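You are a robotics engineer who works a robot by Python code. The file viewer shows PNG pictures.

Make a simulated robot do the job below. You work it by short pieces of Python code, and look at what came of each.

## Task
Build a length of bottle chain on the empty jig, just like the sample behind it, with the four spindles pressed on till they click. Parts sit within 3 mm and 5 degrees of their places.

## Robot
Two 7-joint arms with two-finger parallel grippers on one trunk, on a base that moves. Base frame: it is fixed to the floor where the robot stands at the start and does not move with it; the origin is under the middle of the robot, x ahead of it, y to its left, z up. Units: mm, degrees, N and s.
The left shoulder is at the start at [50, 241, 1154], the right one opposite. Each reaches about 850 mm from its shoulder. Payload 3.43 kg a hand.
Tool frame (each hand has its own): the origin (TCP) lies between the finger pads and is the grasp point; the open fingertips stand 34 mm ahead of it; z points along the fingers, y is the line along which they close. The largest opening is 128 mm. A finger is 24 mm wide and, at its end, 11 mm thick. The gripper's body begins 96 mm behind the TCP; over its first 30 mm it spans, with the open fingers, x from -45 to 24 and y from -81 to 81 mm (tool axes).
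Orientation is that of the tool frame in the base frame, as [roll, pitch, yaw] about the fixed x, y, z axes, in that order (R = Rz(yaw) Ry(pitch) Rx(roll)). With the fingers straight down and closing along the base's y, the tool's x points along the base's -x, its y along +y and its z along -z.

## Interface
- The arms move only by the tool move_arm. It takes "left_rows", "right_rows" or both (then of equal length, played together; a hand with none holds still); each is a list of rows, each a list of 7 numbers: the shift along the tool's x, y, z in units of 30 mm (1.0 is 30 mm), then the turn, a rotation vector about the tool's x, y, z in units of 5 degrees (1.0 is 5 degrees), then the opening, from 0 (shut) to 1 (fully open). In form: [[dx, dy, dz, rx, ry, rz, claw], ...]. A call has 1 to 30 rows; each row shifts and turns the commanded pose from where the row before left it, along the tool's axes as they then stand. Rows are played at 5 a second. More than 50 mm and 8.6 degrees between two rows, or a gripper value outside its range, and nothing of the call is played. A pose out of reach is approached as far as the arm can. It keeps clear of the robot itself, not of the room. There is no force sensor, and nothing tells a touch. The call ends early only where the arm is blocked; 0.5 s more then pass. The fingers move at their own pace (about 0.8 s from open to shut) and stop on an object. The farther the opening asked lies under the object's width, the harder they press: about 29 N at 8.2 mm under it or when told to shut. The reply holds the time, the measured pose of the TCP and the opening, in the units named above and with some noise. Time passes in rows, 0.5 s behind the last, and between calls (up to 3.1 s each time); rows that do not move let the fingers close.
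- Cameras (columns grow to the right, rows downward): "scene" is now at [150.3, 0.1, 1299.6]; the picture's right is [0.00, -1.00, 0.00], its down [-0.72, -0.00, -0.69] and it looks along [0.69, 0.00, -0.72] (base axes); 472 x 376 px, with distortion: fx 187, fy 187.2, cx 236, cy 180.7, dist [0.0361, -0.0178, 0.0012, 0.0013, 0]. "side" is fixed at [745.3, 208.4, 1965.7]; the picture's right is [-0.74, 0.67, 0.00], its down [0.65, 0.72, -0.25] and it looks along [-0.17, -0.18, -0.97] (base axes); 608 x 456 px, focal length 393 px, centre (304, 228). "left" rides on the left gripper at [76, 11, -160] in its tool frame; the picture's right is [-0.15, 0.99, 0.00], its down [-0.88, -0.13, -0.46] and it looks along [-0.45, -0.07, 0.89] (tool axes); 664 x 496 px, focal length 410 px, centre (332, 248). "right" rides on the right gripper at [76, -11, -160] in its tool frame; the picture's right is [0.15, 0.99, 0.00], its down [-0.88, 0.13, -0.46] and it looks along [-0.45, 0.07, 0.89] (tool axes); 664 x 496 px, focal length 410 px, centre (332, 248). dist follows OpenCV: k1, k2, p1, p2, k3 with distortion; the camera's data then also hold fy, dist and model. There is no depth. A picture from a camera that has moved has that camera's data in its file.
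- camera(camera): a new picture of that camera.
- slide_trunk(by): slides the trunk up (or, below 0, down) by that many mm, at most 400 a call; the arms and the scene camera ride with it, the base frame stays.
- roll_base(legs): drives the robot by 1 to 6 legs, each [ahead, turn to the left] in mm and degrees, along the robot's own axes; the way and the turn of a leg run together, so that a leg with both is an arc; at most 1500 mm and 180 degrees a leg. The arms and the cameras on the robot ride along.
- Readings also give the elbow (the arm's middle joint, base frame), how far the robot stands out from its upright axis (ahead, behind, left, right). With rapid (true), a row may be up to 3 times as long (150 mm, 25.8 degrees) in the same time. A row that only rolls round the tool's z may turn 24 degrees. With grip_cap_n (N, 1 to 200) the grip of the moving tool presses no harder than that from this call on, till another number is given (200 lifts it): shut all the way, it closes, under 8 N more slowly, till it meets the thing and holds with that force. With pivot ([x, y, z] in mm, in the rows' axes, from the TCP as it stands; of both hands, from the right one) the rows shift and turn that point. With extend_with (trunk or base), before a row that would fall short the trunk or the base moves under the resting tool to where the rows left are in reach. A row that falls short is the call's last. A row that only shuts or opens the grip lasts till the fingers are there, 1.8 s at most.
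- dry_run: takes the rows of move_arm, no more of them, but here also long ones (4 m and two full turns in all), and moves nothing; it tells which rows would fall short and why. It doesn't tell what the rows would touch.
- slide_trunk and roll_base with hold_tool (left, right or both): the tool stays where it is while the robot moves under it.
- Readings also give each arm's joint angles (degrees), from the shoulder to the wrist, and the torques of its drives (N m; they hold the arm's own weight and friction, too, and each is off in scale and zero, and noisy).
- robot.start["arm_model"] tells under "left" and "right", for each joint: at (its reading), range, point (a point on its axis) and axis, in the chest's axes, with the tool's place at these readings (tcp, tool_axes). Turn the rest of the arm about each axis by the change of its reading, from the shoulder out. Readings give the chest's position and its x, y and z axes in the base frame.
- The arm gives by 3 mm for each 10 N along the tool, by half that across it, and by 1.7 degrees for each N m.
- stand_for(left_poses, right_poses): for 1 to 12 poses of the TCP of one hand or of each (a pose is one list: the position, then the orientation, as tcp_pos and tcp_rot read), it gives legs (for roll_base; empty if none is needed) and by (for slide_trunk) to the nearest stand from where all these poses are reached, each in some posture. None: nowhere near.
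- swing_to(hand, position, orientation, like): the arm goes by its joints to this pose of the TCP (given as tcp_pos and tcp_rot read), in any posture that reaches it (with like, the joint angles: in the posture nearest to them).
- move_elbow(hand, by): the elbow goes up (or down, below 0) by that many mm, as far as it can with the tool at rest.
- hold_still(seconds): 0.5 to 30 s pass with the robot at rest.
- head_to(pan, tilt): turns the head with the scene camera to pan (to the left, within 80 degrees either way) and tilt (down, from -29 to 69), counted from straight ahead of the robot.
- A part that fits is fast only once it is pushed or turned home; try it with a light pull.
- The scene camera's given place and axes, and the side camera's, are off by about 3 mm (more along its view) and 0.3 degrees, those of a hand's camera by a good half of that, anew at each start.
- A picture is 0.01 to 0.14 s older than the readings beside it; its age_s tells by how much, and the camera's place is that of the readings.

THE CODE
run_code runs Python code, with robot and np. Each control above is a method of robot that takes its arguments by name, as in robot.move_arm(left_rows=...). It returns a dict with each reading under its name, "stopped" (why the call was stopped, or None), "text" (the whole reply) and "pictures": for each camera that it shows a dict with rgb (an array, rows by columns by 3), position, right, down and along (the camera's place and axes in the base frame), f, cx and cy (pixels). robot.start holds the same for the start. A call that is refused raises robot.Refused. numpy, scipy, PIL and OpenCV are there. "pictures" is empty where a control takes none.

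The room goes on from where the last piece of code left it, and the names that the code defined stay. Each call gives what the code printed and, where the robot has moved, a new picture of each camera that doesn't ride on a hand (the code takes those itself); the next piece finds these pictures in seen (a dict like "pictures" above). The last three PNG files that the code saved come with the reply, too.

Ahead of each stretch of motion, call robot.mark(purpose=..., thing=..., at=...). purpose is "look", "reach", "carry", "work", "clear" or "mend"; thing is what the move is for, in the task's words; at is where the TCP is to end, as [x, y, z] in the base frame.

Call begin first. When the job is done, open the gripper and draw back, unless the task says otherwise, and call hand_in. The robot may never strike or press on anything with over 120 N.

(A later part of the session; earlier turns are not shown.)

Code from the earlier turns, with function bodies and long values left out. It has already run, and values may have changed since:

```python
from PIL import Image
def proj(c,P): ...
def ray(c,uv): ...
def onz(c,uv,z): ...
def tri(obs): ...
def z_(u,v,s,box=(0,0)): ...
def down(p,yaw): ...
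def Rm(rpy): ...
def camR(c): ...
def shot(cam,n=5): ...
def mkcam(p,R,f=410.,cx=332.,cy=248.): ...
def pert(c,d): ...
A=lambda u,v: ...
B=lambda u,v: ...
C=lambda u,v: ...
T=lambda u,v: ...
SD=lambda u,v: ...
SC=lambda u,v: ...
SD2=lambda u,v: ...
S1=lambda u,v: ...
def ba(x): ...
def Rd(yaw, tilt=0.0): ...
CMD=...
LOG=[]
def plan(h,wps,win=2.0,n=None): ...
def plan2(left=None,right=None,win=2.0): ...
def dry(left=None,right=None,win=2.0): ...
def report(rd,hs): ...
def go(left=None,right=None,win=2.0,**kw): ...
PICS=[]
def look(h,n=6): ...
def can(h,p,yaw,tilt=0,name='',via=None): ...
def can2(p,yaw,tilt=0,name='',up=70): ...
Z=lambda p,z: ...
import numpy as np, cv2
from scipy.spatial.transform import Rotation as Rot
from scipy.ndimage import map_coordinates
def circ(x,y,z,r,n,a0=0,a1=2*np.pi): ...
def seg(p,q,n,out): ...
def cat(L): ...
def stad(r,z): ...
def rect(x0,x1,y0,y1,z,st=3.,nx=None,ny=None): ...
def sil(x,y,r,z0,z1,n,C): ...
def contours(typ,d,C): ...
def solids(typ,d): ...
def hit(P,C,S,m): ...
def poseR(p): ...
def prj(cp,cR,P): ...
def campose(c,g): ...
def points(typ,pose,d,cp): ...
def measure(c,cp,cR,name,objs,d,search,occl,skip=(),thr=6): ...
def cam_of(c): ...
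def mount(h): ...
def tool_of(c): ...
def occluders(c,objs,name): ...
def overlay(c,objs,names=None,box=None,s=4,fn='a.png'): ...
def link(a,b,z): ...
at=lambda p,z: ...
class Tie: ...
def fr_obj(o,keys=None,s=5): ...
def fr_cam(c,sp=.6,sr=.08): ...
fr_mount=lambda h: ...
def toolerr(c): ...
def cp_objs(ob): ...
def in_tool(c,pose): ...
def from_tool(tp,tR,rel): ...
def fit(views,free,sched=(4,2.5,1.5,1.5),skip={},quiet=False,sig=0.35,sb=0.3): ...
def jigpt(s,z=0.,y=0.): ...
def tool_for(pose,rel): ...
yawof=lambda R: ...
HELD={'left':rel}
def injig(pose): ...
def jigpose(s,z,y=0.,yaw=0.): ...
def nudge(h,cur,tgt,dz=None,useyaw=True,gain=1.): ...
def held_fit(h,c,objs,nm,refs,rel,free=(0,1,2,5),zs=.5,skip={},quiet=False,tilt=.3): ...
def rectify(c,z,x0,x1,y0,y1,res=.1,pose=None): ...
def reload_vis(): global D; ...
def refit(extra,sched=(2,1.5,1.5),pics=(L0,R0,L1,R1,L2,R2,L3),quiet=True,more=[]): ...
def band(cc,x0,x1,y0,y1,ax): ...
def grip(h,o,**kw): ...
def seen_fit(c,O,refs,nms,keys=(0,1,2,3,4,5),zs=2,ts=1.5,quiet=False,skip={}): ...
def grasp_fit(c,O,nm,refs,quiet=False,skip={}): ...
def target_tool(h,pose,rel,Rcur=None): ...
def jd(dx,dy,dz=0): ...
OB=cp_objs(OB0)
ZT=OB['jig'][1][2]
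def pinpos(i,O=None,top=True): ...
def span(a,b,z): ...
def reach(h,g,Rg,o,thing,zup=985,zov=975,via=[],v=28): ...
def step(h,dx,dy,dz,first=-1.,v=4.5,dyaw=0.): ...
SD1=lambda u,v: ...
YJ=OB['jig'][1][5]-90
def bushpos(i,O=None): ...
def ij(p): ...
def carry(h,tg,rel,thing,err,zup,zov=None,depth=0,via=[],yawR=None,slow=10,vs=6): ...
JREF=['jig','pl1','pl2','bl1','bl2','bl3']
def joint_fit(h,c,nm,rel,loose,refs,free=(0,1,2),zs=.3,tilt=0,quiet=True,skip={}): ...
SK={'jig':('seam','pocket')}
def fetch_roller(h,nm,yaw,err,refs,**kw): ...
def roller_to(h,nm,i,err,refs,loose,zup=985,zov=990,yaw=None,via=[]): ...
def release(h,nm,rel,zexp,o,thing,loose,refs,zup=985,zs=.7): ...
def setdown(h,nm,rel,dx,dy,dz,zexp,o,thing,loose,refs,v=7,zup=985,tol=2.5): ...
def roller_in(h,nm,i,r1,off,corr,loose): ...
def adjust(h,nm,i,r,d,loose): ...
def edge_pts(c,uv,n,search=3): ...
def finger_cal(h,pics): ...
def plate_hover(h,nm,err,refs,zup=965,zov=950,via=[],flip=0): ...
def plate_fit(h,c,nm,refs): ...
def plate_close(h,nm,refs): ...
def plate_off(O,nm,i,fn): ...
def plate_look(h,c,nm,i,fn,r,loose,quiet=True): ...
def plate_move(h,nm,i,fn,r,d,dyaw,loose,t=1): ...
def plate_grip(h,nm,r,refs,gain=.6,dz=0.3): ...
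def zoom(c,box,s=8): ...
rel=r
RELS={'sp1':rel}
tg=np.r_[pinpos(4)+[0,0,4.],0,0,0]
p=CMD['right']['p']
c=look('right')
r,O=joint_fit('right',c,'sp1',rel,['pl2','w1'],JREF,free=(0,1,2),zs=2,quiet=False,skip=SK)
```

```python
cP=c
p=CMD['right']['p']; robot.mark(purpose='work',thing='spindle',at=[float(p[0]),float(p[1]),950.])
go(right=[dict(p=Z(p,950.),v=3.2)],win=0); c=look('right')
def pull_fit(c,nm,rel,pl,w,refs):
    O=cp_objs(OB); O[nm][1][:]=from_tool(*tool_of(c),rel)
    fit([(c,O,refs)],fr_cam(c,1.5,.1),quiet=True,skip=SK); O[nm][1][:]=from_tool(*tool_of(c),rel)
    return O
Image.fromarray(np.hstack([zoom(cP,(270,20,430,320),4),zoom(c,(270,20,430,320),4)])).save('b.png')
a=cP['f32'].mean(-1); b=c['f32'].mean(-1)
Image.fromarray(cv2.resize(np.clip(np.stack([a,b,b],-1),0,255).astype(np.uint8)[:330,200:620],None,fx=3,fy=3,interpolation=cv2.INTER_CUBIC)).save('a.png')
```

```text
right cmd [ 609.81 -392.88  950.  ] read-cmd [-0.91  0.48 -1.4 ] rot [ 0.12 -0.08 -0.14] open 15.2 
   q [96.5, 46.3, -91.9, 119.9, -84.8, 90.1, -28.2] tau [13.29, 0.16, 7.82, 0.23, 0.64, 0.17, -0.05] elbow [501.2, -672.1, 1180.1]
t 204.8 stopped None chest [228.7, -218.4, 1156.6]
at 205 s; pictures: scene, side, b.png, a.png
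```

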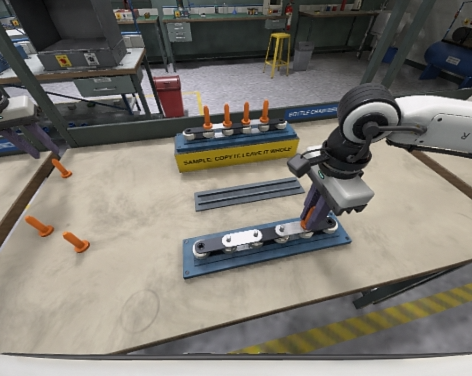

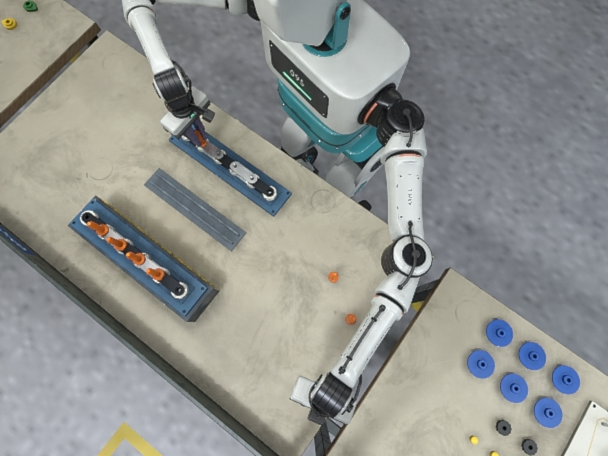

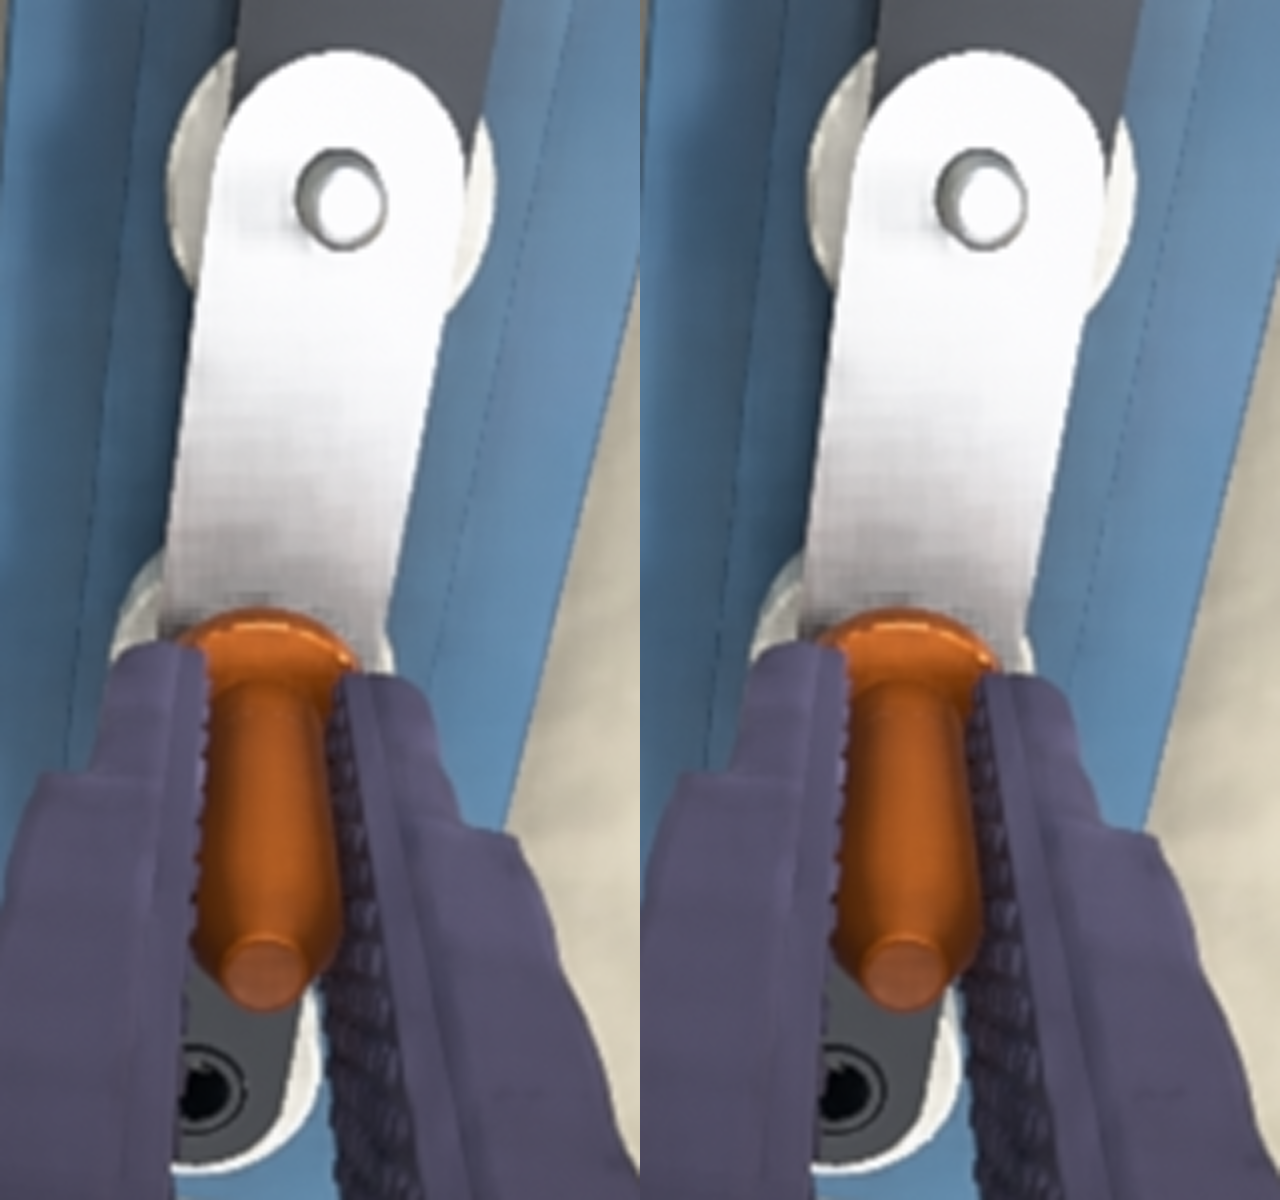

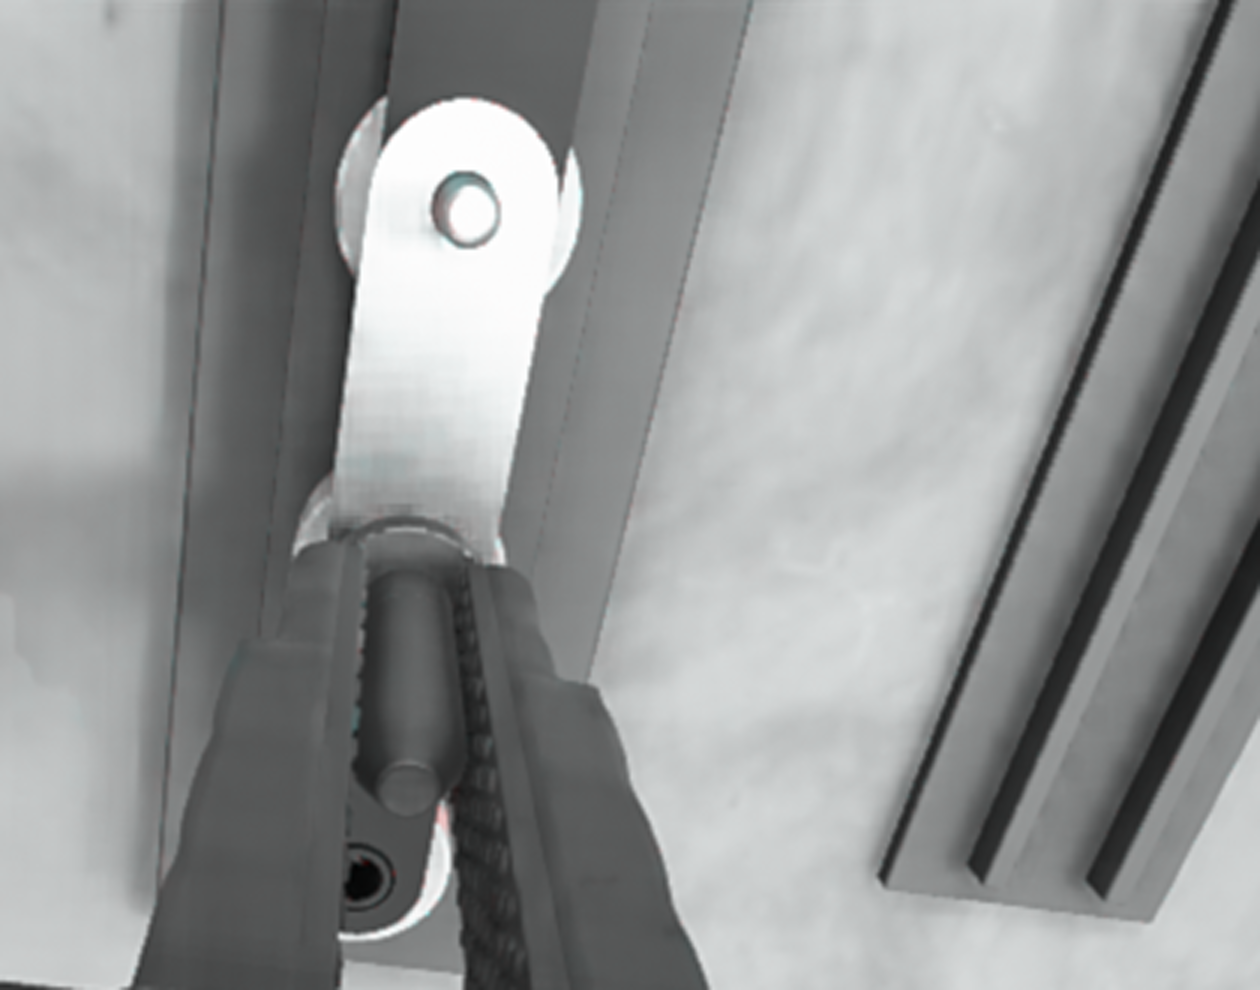

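```python
from scipy.optimize import least_squares
def plane_motion(c1,c2,mask,z=None,blur=1.0,show=False):
    """camera pose of c2 from c1's (refined) pose, by aligning pixels of mask lying on plane z"""
    z=ZT if z is None else z
    cp1,cR1=cam_of(c1); cp2,cR2=cam_of(c2)
    def prep(c):
        g=np.log(c['f32'].mean(-1)+10); return cv2.GaussianBlur(g,(0,0),blur)-cv2.GaussianBlur(g,(0,0),6)
    g1,g2=prep(c1),prep(c2)
    v,u=np.nonzero(mask); zz=z[v,u] if np.ndim(z) else z
    d=np.stack([(u+.5-332)/410,(v+.5-248)/410,np.ones(len(u))],1)@cR1.T; P=cp1+d*((zz-cp1[2])/d[:,2])[:,None]; i1=g1[v,u]
    def res(x):
        q=prj(cp2+x[:3],Rot.from_rotvec(np.radians(x[3:])).as_matrix()@cR2,P)-.5
        return map_coordinates(g2,[q[:,1],q[:,0]],order=1,mode='nearest')-i1
    s=least_squares(res,np.zeros(6),loss='soft_l1',f_scale=.004,diff_step=None,x_scale=[1,1,1,.2,.2,.2],jac=lambda x:np.stack([(res(x+e)-res(x-e))/(2*e.sum()) for e in np.diag([.05,.05,.05,.01,.01,.01])],1))
    cp=cp2+s.x[:3]; cR=Rot.from_rotvec(np.radians(s.x[3:])).as_matrix()@cR2
    tp1,tR1=tool_of(c1); tp=cp+cR@(cR1.T@(tp1-cp1))
    print(c1['id'],'->',c2['id'],'tool move',tp-tp1,'rot',np.degrees(Rot.from_matrix(cR@cR1.T).as_rotvec()),'rms %.4f of %.4f'%(np.std(s.fun),np.std(i1)),'read move',np.array(c2['rd'][c2['name']+'_tcp_pos'])-c1['rd'][c1['name']+'_tcp_pos'])
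    return tp-tp1
m=np.zeros((496,664),np.uint8)
cv2.fillPoly(m,[np.array([[118,8],[262,8],[240,290],[140,290]]),np.array([[465,8],[580,8],[490,290],[425,290],[415,220]])],1)
cv2.fillPoly(m,[np.array([[484,0],[484,0],[664,0],[664,150],[585,300],[484,285],[590,0]])],1)
print(PICS[114]['rd']['right_tcp_pos'],PICS[115]['rd']['right_tcp_pos'])
for a,b in((113,112),(114,113),(114,115)): plane_motion(PICS[a],PICS[b],m>0)
im=PICS[114]['rgb'].copy(); im[m>0]=im[m>0]*.7; Image.fromarray(im).save('a.png')
```

```text
[609.2, -392.4, 948.5] [608.9, -392.4, 948.6]
113 -> 112 tool move [-2.11 -0.94 10.18] rot [ 0.29 -0.16  0.08] rms 0.0178 of 0.1335 read move [-1.8 -0.2 10.7]
114 -> 113 tool move [-0.51  0.23  9.21] rot [-0.09 -0.13  0.01] rms 0.0185 of 0.1334 read move [1.  0.1 7.3]
114 -> 115 tool move [-0.06  0.01  0.01] rot [ 0.   -0.02 -0.  ] rms 0.0024 of 0.1334 read move [-0.3  0.   0.1]
at 205 s; pictures: a.png
```

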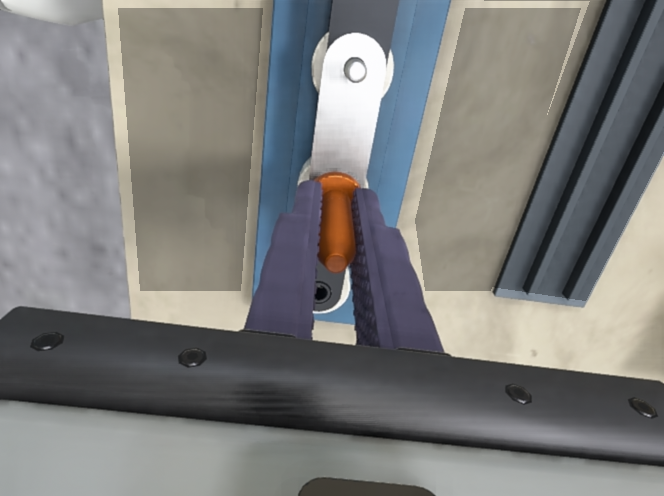

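```python
p=CMD['right']['p']; robot.mark(purpose='work',thing='spindle',at=[float(p[0]),float(p[1]),952.])
go(right=[dict(p=Z(p,952.),v=2)],win=0); c=look('right')
MR=m>0
plane_motion(cP,c,MR)
Image.fromarray(np.hstack([zoom(cP,(270,20,430,320),4),zoom(c,(270,20,430,320),4)])).save('b.png')
a=cP['f32'].mean(-1); b=c['f32'].mean(-1)
Image.fromarray(cv2.resize(np.clip(np.stack([a,b,b],-1),0,255).astype(np.uint8)[:330,200:620],None,fx=3,fy=3,interpolation=cv2.INTER_CUBIC)).save('a.png')
```

```text
right cmd [ 609.81 -392.88  952.  ] read-cmd [-1.01  0.28 -3.6 ] rot [-0.18  0.37  0.06] open 15.2 
   q [96.6, 46.0, -91.9, 119.5, -84.5, 90.4, -28.4] tau [14.87, -0.47, 8.78, -0.94, 0.06, 0.0, -0.03] elbow [502.4, -673.7, 1181.9]
t 205.3 stopped None chest [228.6, -218.4, 1156.8]
114 -> 116 tool move [ 0.   -0.24  0.98] rot [0.02 0.19 0.1 ] rms 0.0089 of 0.1334 read move [-0.4 -0.2 -0.1]
at 205 s; pictures: scene, side, b.png, a.png
```

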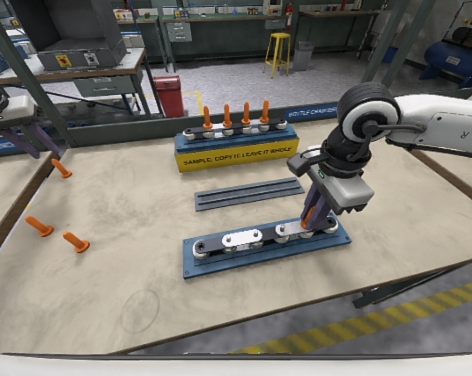

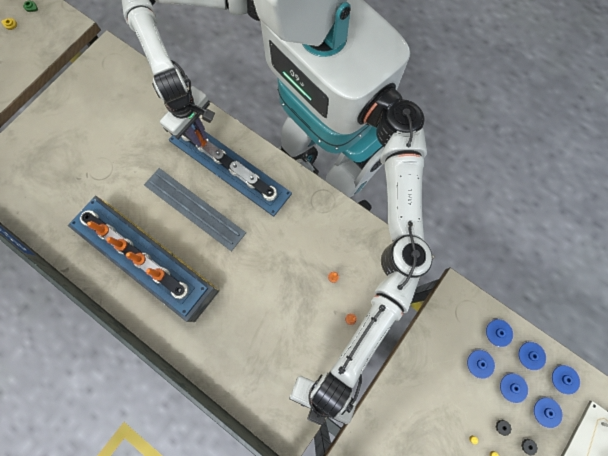

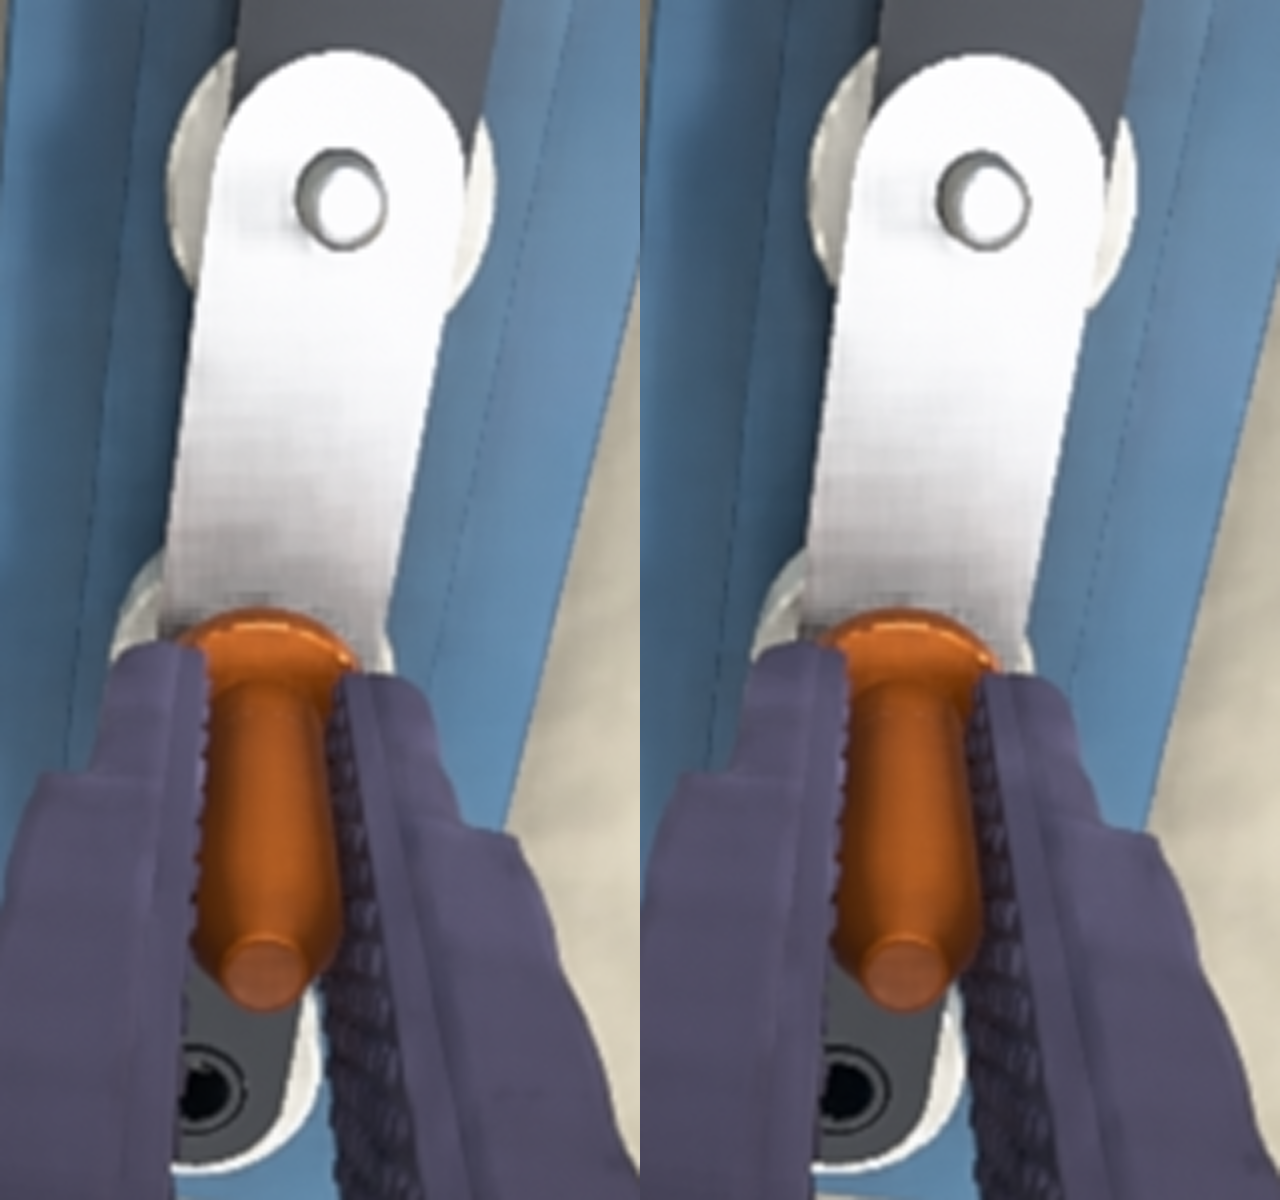

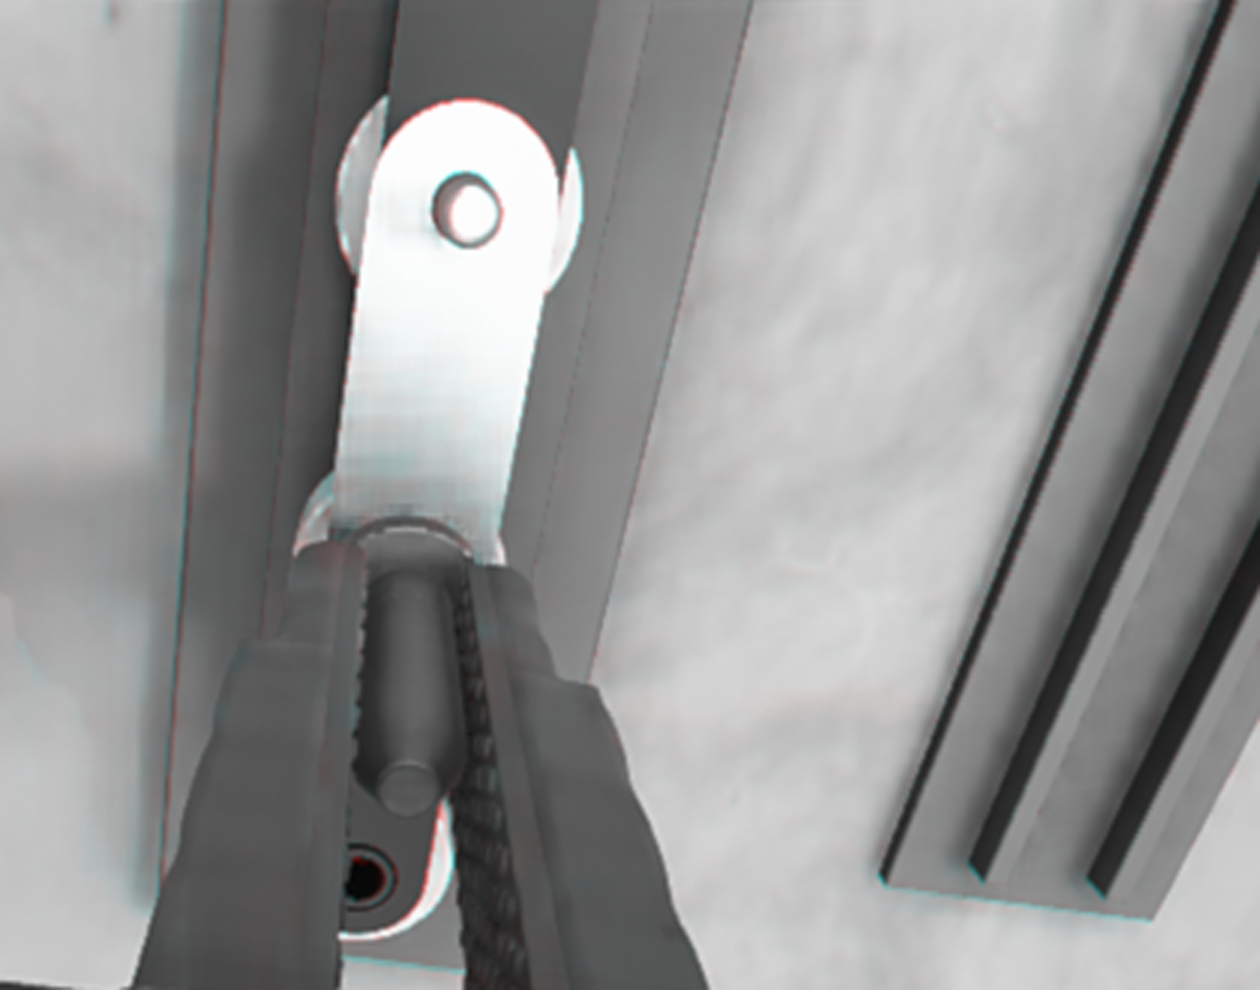

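```python
prev=None
for i,(rd,cm) in enumerate(LOG):
    if prev is not None:
        for h in('right','left'):
            d=cm[h]['p']-prev[h]['p']
            if np.linalg.norm(d)>.1 and (d[2]>0 or i>len(LOG)-7) : print(i,h,'d',d.round(1),'at',cm[h]['p'].round(),'read-cmd z %.1f'%(rd[h+'_tcp_pos'][2]-cm[h]['p'][2]),rd[h+'_joint torques'][:3],rd[h+'_opening'])
    prev=cm
def prof(c,row,u0,u1):
    g=c['f32'][row-12:row+12].mean(-1)
    out=[]
    for r in g:
        s=r[u0:u1]; lo,hi=s[:2].mean(),s[-2:].mean(); out.append(((s-hi)/(lo-hi)).sum()+u0)
    return np.mean(out)
for c_ in PICS[112:]:
    O=cp_objs(OB); cc=dict(c_); cc['d']=c_.get('d',PICS[114]['d']).copy()
    if c_['id']>114: # same nominal camera as the pressed picture
        for k in('position','right','down','along','rd'): cc[k]=PICS[114][k]
        cc['d']=PICS[114]['d'].copy()
    O['sp1'][1][:]=from_tool(*tool_of(cc),rel)
    fit([(cc,O,['w1'])],fr_obj(O['w1'])+[(O['w1'][1],2,10)],quiet=True,skip={'w1':('hole',)})
    print(c_['id'],'w1 in tool',in_tool(cc,O['w1'][1])[0])
```

```text
2 left d [-103.1 -425.    24.2] at [ 603. -361.  924.] read-cmd z 0.4 [13.79, 2.96, 6.8] 72.2
9 left d [  94.7 -231.2   21.1] at [ 582. -235.  922.] read-cmd z -2.1 [14.28, 2.47, 7.56] 72.0
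15 left d [  53.  -554.5   71.2] at [ 592. -299.  965.] read-cmd z 1.3 [13.56, 2.82, 7.06] 78.9
21 left d [-256.9 -313.7   70.1] at [ 568. -174.  964.] read-cmd z 0.6 [12.78, 2.53, 6.71] 78.9
28 left d [-200.5 -468.2   70.2] at [ 612. -391.  964.] read-cmd z 2.4 [13.64, 3.63, 6.46] 15.3
36 left d [-195.5 -348.3   49.6] at [ 607. -393.  938.] read-cmd z 0.3 [13.04, 3.5, 5.94] 37.9
42 left d [-107.4 -546.    48.6] at [ 597. -330.  937.] read-cmd z 2.0 [13.13, 2.04, 6.59] 37.9
48 left d [-194.3 -558.5   48.4] at [ 582. -269.  937.] read-cmd z 2.2 [12.97, 1.86, 6.89] 38.3
54 left d [ 172.9 -430.9   49. ] at [ 571. -206.  937.] read-cmd z 0.5 [12.8, 2.29, 6.98] 38.0
60 left d [  64.1 -248.4   51.2] at [ 559. -144.  940.] read-cmd z 2.6 [12.17, 2.09, 5.78] 37.9
69 left d [-161.7  -33.9   36.5] at [ 566. -175.  934.] read-cmd z 1.2 [12.11, 1.72, 6.41] 28.1
77 left d [-161.2  -31.1   33.8] at [ 590. -299.  932.] read-cmd z 2.7 [13.35, 2.12, 7.25] 28.0
84 left d [-161.2  -32.2   55.3] at [ 579. -236.  954.] read-cmd z 2.8 [12.75, 1.7, 6.72] 28.2
88 left d [260.7 583.1  44. ] at [840. 347. 972.] read-cmd z 0.5 [14.95, 1.58, 4.24] 38.2
90 right d [ -56.4 -378.    50.4] at [ 622. -454.  941.] read-cmd z 1.1 [10.69, 0.16, 6.17] 38.2
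97 right d [-151.5  -92.7   33.6] at [ 614. -424.  935.] read-cmd z 1.2 [11.2, 0.22, 6.57] 28.1
103 right d [-175.8   32.9   55. ] at [ 603. -361.  955.] read-cmd z -0.5 [12.22, 0.34, 6.35] 28.1
109 right d [ 148.  -288.1   71.2] at [ 609. -393.  966.] read-cmd z 0.5 [11.37, -0.21, 6.4] 15.2
110 right d [ 0.9  0.1 -9. ] at [ 610. -393.  957.] read-cmd z -1.2 [12.3, -0.94, 6.89] 15.2
111 right d [ -0.2  -0.1 -16.3] at [ 610. -393.  941.] read-cmd z 7.8 [5.79, -1.07, 2.04] 15.2
112 right d [0.  0.  9.3] at [ 610. -393.  950.] read-cmd z -1.4 [13.29, 0.16, 7.82] 15.2
113 right d [0. 0. 2.] at [ 610. -393.  952.] read-cmd z -3.6 [14.87, -0.47, 8.78] 15.2
112 w1 in tool [31.78  1.48 67.02]
113 w1 in tool [31.6  -0.09 57.37]
114 w1 in tool [31.99  0.03 48.03]
115 w1 in tool [31.96  0.04 47.98]
116 w1 in tool [31.65  0.11 47.85]
at 205 s; pictures: none, as the robot has not moved
```

```python
def depth_of(c_,cref,nm,O0=None,skip=('hole',),keys=(0,1,5)):
    O=cp_objs(O0 or OB); cc=dict(c_)
    for k in('position','right','down','along','rd'): cc[k]=cref[k]
    cc['d']=cref['d'].copy()
    O[HELD][1][:]=from_tool(*tool_of(cc),RELS[HELD])
    fit([(cc,O,[nm])],fr_obj(O[nm],keys)+[(O[nm][1],2,10)],quiet=True,skip={nm:skip})
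    return in_tool(cc,O[nm][1])[0]
HELD='sp1'
for c_ in PICS[114:]:
    print(c_['id'],'k1',depth_of(c_,PICS[114],'k1',skip=()),'k2',depth_of(c_,PICS[114],'k2',skip=()))
# jig top plane by direct alignment
m2=np.zeros((496,664),np.uint8)
cv2.fillPoly(m2,[np.array([[266,6],[300,6],[285,170],[275,240],[250,280]]),np.array([[405,6],[455,6],[402,225],[385,175]])],1)
plane_motion(PICS[114],PICS[116],m2>0,z=ZT+13)
mm=(m2>0)|MR; zz=np.where(m2>0,ZT+13,ZT+3.)
plane_motion(PICS[114],PICS[116],mm,z=zz)
plane_motion(PICS[114],PICS[113],mm,z=zz)
```

```text
114 k1 [-32.11  -0.11  55.52] k2 [94.41  0.63 54.39]
115 k1 [-32.03  -0.23  55.47] k2 [94.41  0.69 54.33]
116 k1 [-32.04   0.19  55.79] k2 [94.41  0.84 54.72]
114 -> 116 tool move [2.07 0.49 1.5 ] rot [-0.45  1.53 -0.01] rms 0.0105 of 0.0407 read move [-0.4 -0.2 -0.1]
114 -> 116 tool move [-0.02 -0.07  1.05] rot [-0.04  0.2   0.07] rms 0.0091 of 0.1247 read move [-0.4 -0.2 -0.1]
114 -> 113 tool move [-0.44  0.31  8.86] rot [-0.13 -0.16 -0.02] rms 0.0178 of 0.1247 read move [1.  0.1 7.3]
at 205 s; pictures: none, as the robot has not moved
```

```python
p=CMD['right']['p']; robot.mark(purpose='work',thing='spindle',at=[float(p[0]),float(p[1]),946.])
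go(right=[dict(p=Z(p,945.),v=3.6)],win=0); c=look('right')
plane_motion(cP,c,mm,z=zz)
c=release('right','sp1',rel,51.3,40,'spindle',['pl2','w1'],JREF,zup=1060,zs=1.5)
for k in['pl2','w1']: print(k,injig(OB[k][1]))
```

```text
right cmd [ 609.81 -392.88  945.  ] read-cmd [0.49 0.18 2.  ] rot [ 0.02 -0.1  -0.04] open 15.2 
   q [96.3, 46.2, -91.9, 119.7, -85.0, 90.1, -28.4] tau [11.25, -1.59, 6.6, -0.01, 0.45, -0.62, 0.04] elbow [503.0, -673.5, 1180.6]
t 206.0 stopped None chest [228.7, -219.4, 1157.5]
114 -> 117 tool move [ 0.41 -0.52  0.15] rot [0.03 0.07 0.03] rms 0.0080 of 0.1247 read move [ 1.1 -0.3 -1.5]
right cmd [ 609.81 -392.88  945.  ] read-cmd [0.69 2.28 1.9 ] rot [ 0.12 -0.08  0.06] open 40.2 
   q [96.2, 46.1, -91.9, 119.7, -85.1, 90.0, -28.3] tau [11.42, 0.03, 6.19, -0.34, 0.0, -0.04, -0.01] elbow [503.8, -672.6, 1177.2]
t 206.8 stopped None chest [228.8, -219.3, 1157.3]
placed sp1 [ -95.26    0.59   52.27    0.      0.   -101.09]
pl2 [-63.3    0.44  14.53   0.     0.     0.09]
w1 [ -63.42    0.77   46.94    0.      0.   -179.93]
at 207 s; pictures: scene, side, b.png
```

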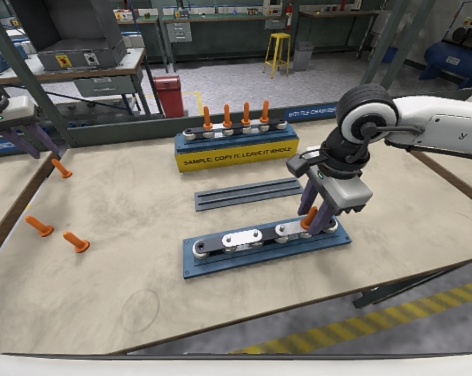

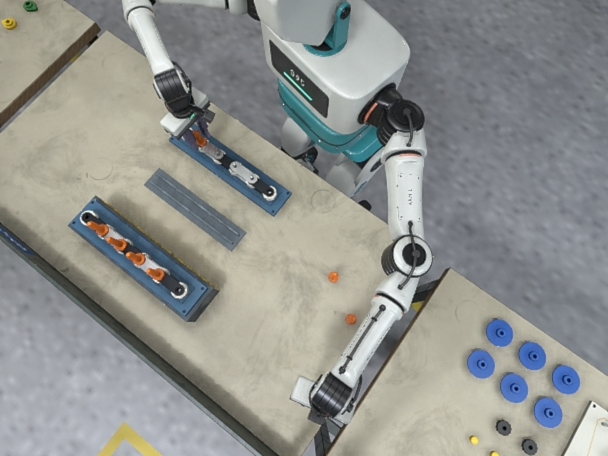

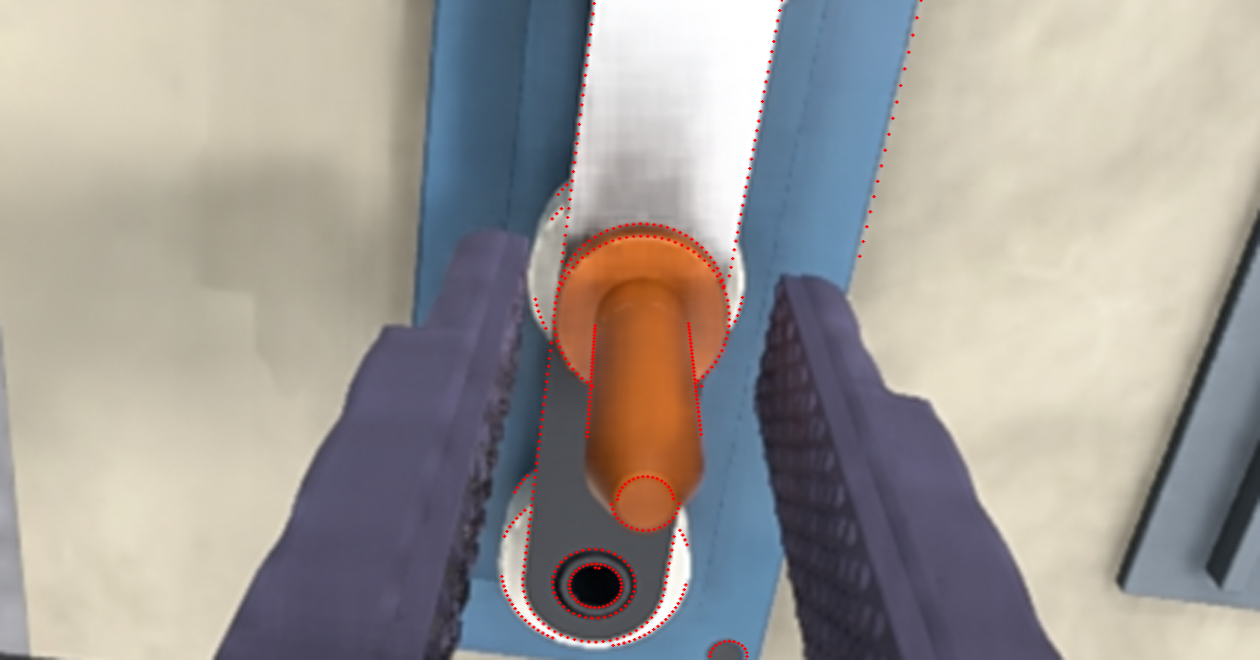

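```python
JREF.append('sp1'); OB['sp1'][1][2]=ZT+51.9
Rl=Rd(25,15); g=np.array([843.9,349.7,ZT+33])-14*Rl[:,2]-np.array([.3,3,1])
pr=CMD['right']['p']
wr=[dict(p=Z(pr,1035),v=32),dict(p=np.array([560,-610,1060.]))]
wl=[dict(p=g,R=Rl,v=14)]
t=dry(left=wl,right=wr)
if 'every row' in t['text']:
    robot.mark(purpose='reach',thing='spindle',at=[float(x) for x in g])
    go(left=wl,right=wr); c=look('left')
    O=cp_objs(OB); c['d']=np.zeros(6)
    sg=fit([(c,O,['sp4'])],fr_obj(O['sp4'],s=5)+[(O['sp4'][1],2,1.5)],skip=SK,sched=(8,5,3,1.5))
    r=in_tool(c,O['sp4'][1]); print(O['sp4'][1],r[0],sg)
    overlay(c,O,['sp4'],box=(230,130,450,300),fn='a.png')
```

```text
10 rows: every row is in reach
left cmd [840.32 345.17 896.25] read-cmd [-2.32  2.93  0.25] rot [-0.08  0.18  0.  ] open 38.2 
   q [83.9, 51.7, -83.4, 41.2, 82.1, -74.0, 15.7] tau [14.43, 2.9, 4.48, 0.23, 0.12, 0.27, -0.23] elbow [489.6, 250.8, 1134.3]
right cmd [ 560. -610. 1060.] read-cmd [-1.6  0.4 -1.8] rot [ 0.22 -0.06  0.06] open 40.2 
   q [107.4, 82.3, -80.5, 117.7, -74.5, 112.2, -63.1] tau [7.42, -3.26, 5.96, -0.93, -0.02, 0.02, 0.02] elbow [328.3, -764.6, 1175.0]
t 209.3 stopped None chest [229.5, -219.0, 1154.6]
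119 sp4 176 rms 0.40 flange:28/+0.51 nflange:33/+0.40 bot:37/-0.22 sil:60/+0.13 ftop:18/-0.13
[844.67 349.86 851.28   0.     0.     0.  ] [ 6.18  0.94 46.66] [0.39 0.14 0.52]
at 209 s; pictures: scene, side, a.png
```

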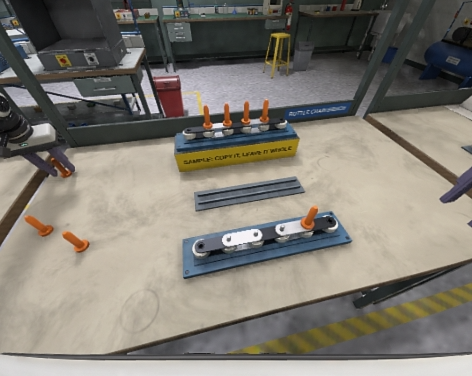

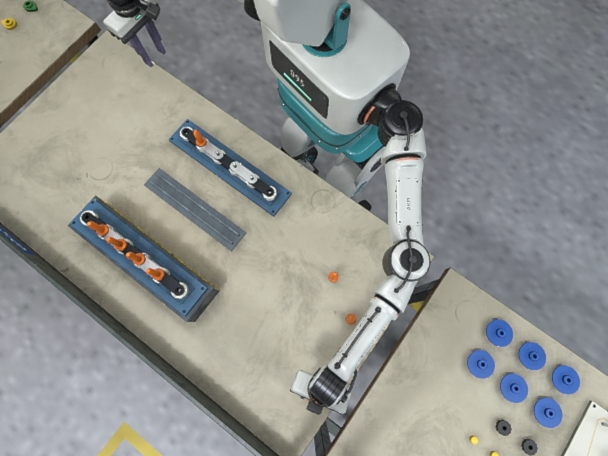

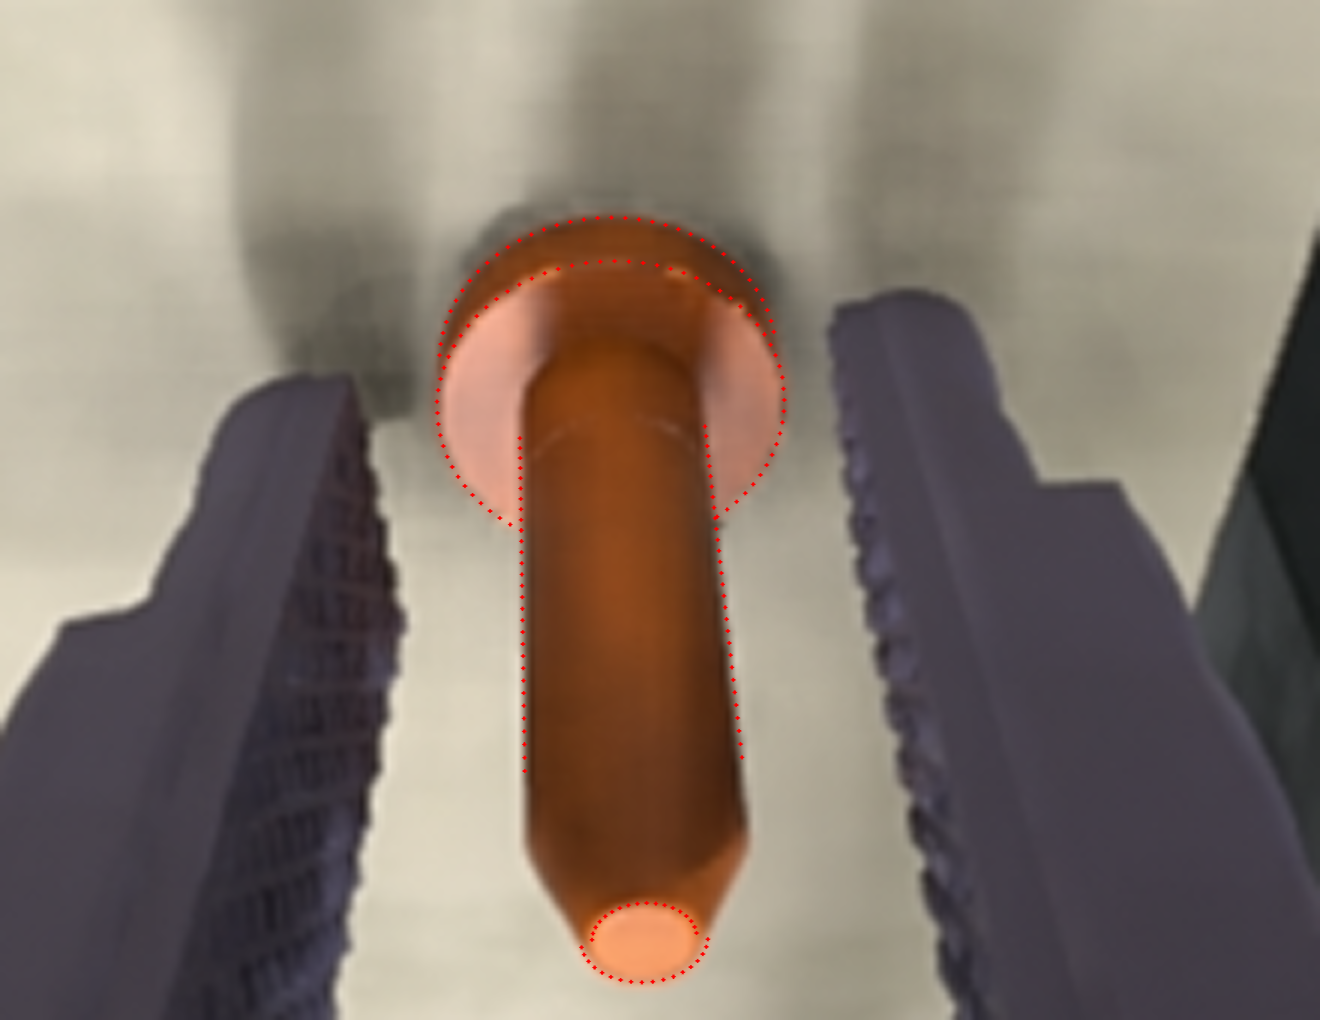

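```python
r_open=r; O4=O
grip('left',3); c=look('left'); c['d']=np.zeros(6)
O=cp_objs(OB); O['sp4'][1][:]=from_tool(*tool_of(c),r_open)
sg=fit([(c,O,['sp4'])],fr_obj(O['sp4'],s=2)+[(O['sp4'][1],2,.3)]+fr_obj(O['sp4'],(3,4),.5),skip=SK,sched=(4,3,2,1.5))
rel=in_tool(c,O['sp4'][1]); print(O['sp4'][1],rel[0],rel[1][:,2],sg)
overlay(c,O,['sp4'],box=(230,130,450,320),fn='a.png')
a=PICS[-2]['f32'].mean(-1); b=c['f32'].mean(-1)
Image.fromarray(cv2.resize(np.clip(np.stack([a,b,b],-1),0,255).astype(np.uint8)[130:320,230:450],None,fx=5,fy=5,interpolation=cv2.INTER_CUBIC)).save('b.png')
```

```text
left cmd [840.32 345.17 896.25] read-cmd [-2.32  2.93  0.15] rot [-0.08  0.18  0.  ] open 15.1 
   q [83.9, 51.7, -83.4, 41.3, 82.1, -74.0, 15.7] tau [14.94, 2.92, 4.19, 0.44, -0.02, 0.18, -0.23] elbow [486.3, 251.0, 1135.7]
t 210.2 stopped None chest [229.6, -218.9, 1154.6]
120 sp4 68 rms 0.34 nflange:22/-0.39 bot:33/+0.21 ftop:13/-0.22
[844.43 349.42 851.24  -0.13   0.31  -0.01] [ 6.56  0.58 46.47] [-0.26  0.   -0.96] [0.23 0.16 0.29 0.21 0.29]
at 210 s; pictures: scene, side, a.png, b.png
```

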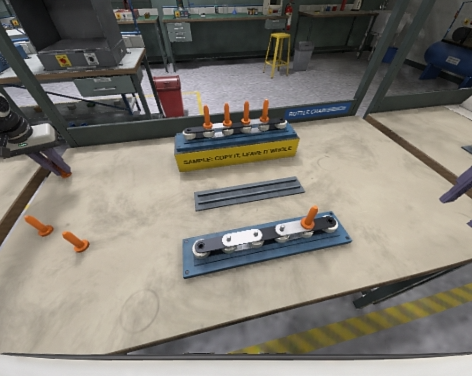

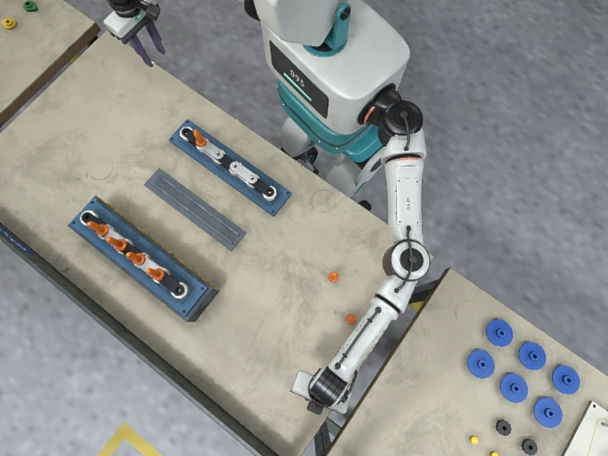

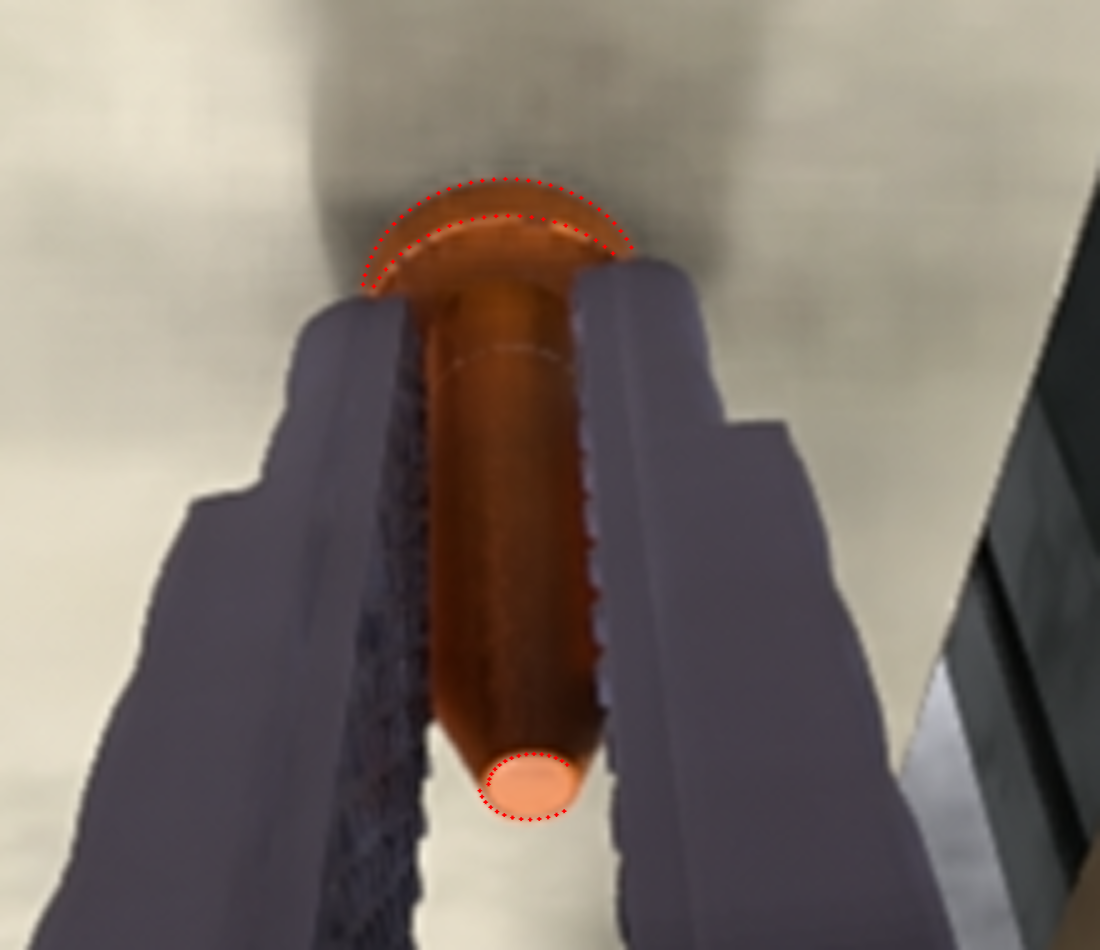

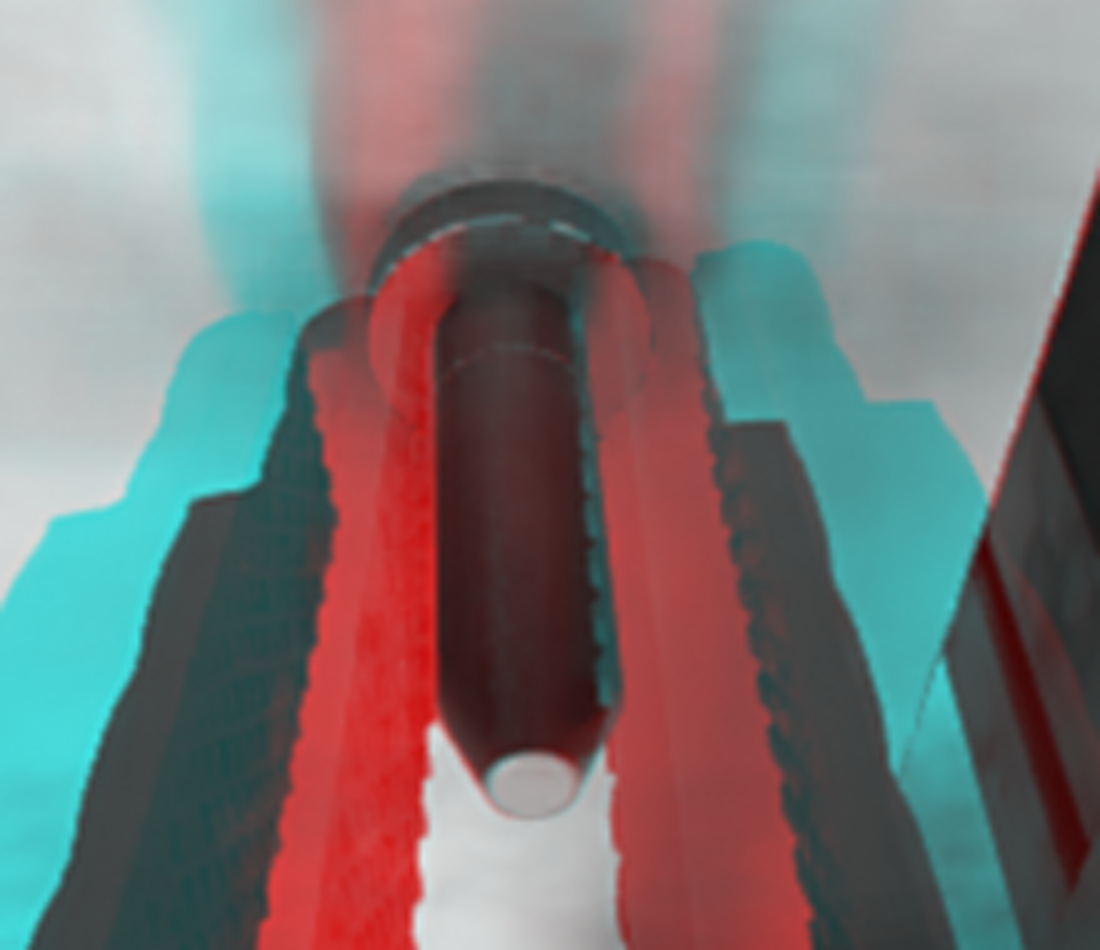

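```python
rel=(np.array([6.4,0.6,46.55]),rel[1]); RELS['sp4']=rel; HELD='sp4'
print(np.degrees(np.arcsin(rel[1][:,2])))
tg=np.r_[pinpos(3)+[0,0,4.5],0,0,0]
Rg=Rd(YJ-90,15.1); print(Rg@rel[1][:,2])
c=carry('left',tg,rel,'spindle',(-0.6,-0.3,1.5),zup=985,zov=1000,depth=20,yawR=Rg)
if c is not None:
    r,O=joint_fit('left',c,'sp4',rel,['pl2','w1','sp1'],JREF,free=(0,1),quiet=False,skip=SK)
    for k in ['pl2','w1','sp1']: print(k,injig(O[k][1]))
    print('P4',ij(pinpos(4,O)),'P3',ij(pinpos(3,O)))
    overlay(c,O,JREF+['sp4'],box=(190,0,480,320),fn='a.png')
    Image.fromarray(zoom(c,(0,0,664,400),2)).save('b.png')
```

```text
[-15.26   0.08 -74.74]
[ 0. -0.  1.]
to [ 595.68 -323.45  967.5 ] -78.86127956049451
left cmd [ 595.68 -323.45  967.5 ] read-cmd [1.42 1.25 1.3 ] rot [-0.29  0.43  0.13] open 15.1 
   q [91.8, 7.2, -84.3, 101.3, 89.0, -80.7, 16.5] tau [13.45, 1.65, 6.89, -0.17, -0.09, 0.23, -0.21] elbow [592.2, 37.6, 1167.8]
t 215.2 stopped None chest [227.9, -219.4, 1156.9]
121 jig 41 rms 0.35 base:36/-0.10 screw:5/+0.73
121 pl1 44 rms 0.63 topa:28/+0.17 sila:16/-0.62
121 rE 19 rms 0.61 topf:15/-0.32 bot:4/-0.34
121 rF 16 rms 0.81 topf:16/-0.82
121 k2 60 rms 0.46 plate:60/-0.07
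121 w2 44 rms 0.41 plate:44/-0.04
121 w1 47 rms 0.19 plate:36/+0.03 holea:11/+0.03
121 sp1 9 rms 0.33 sil:9/+0.21
121 sp4 56 rms 0.33 nflange:10/-0.31 bot:33/+0.24 ftop:13/+0.04
sp4 in jig [-31.77   0.4   73.06  -0.36  -0.23 155.01] in tool [ 6.6   0.48 46.4 ] tool err [-0.07 -0.49  2.61] [-0.26  0.3   0.07]
pl2 [-63.3    0.44  14.53   0.     0.     0.09]
w1 [-63.15   0.55  46.94   0.     0.   179.95]
sp1 [ -95.29    0.34   52.08    0.      0.   -101.09]
P4 [-95.05   0.4   67.34] P3 [-31.55   0.49  67.34]
at 215 s; pictures: scene, side, a.png, b.png
```

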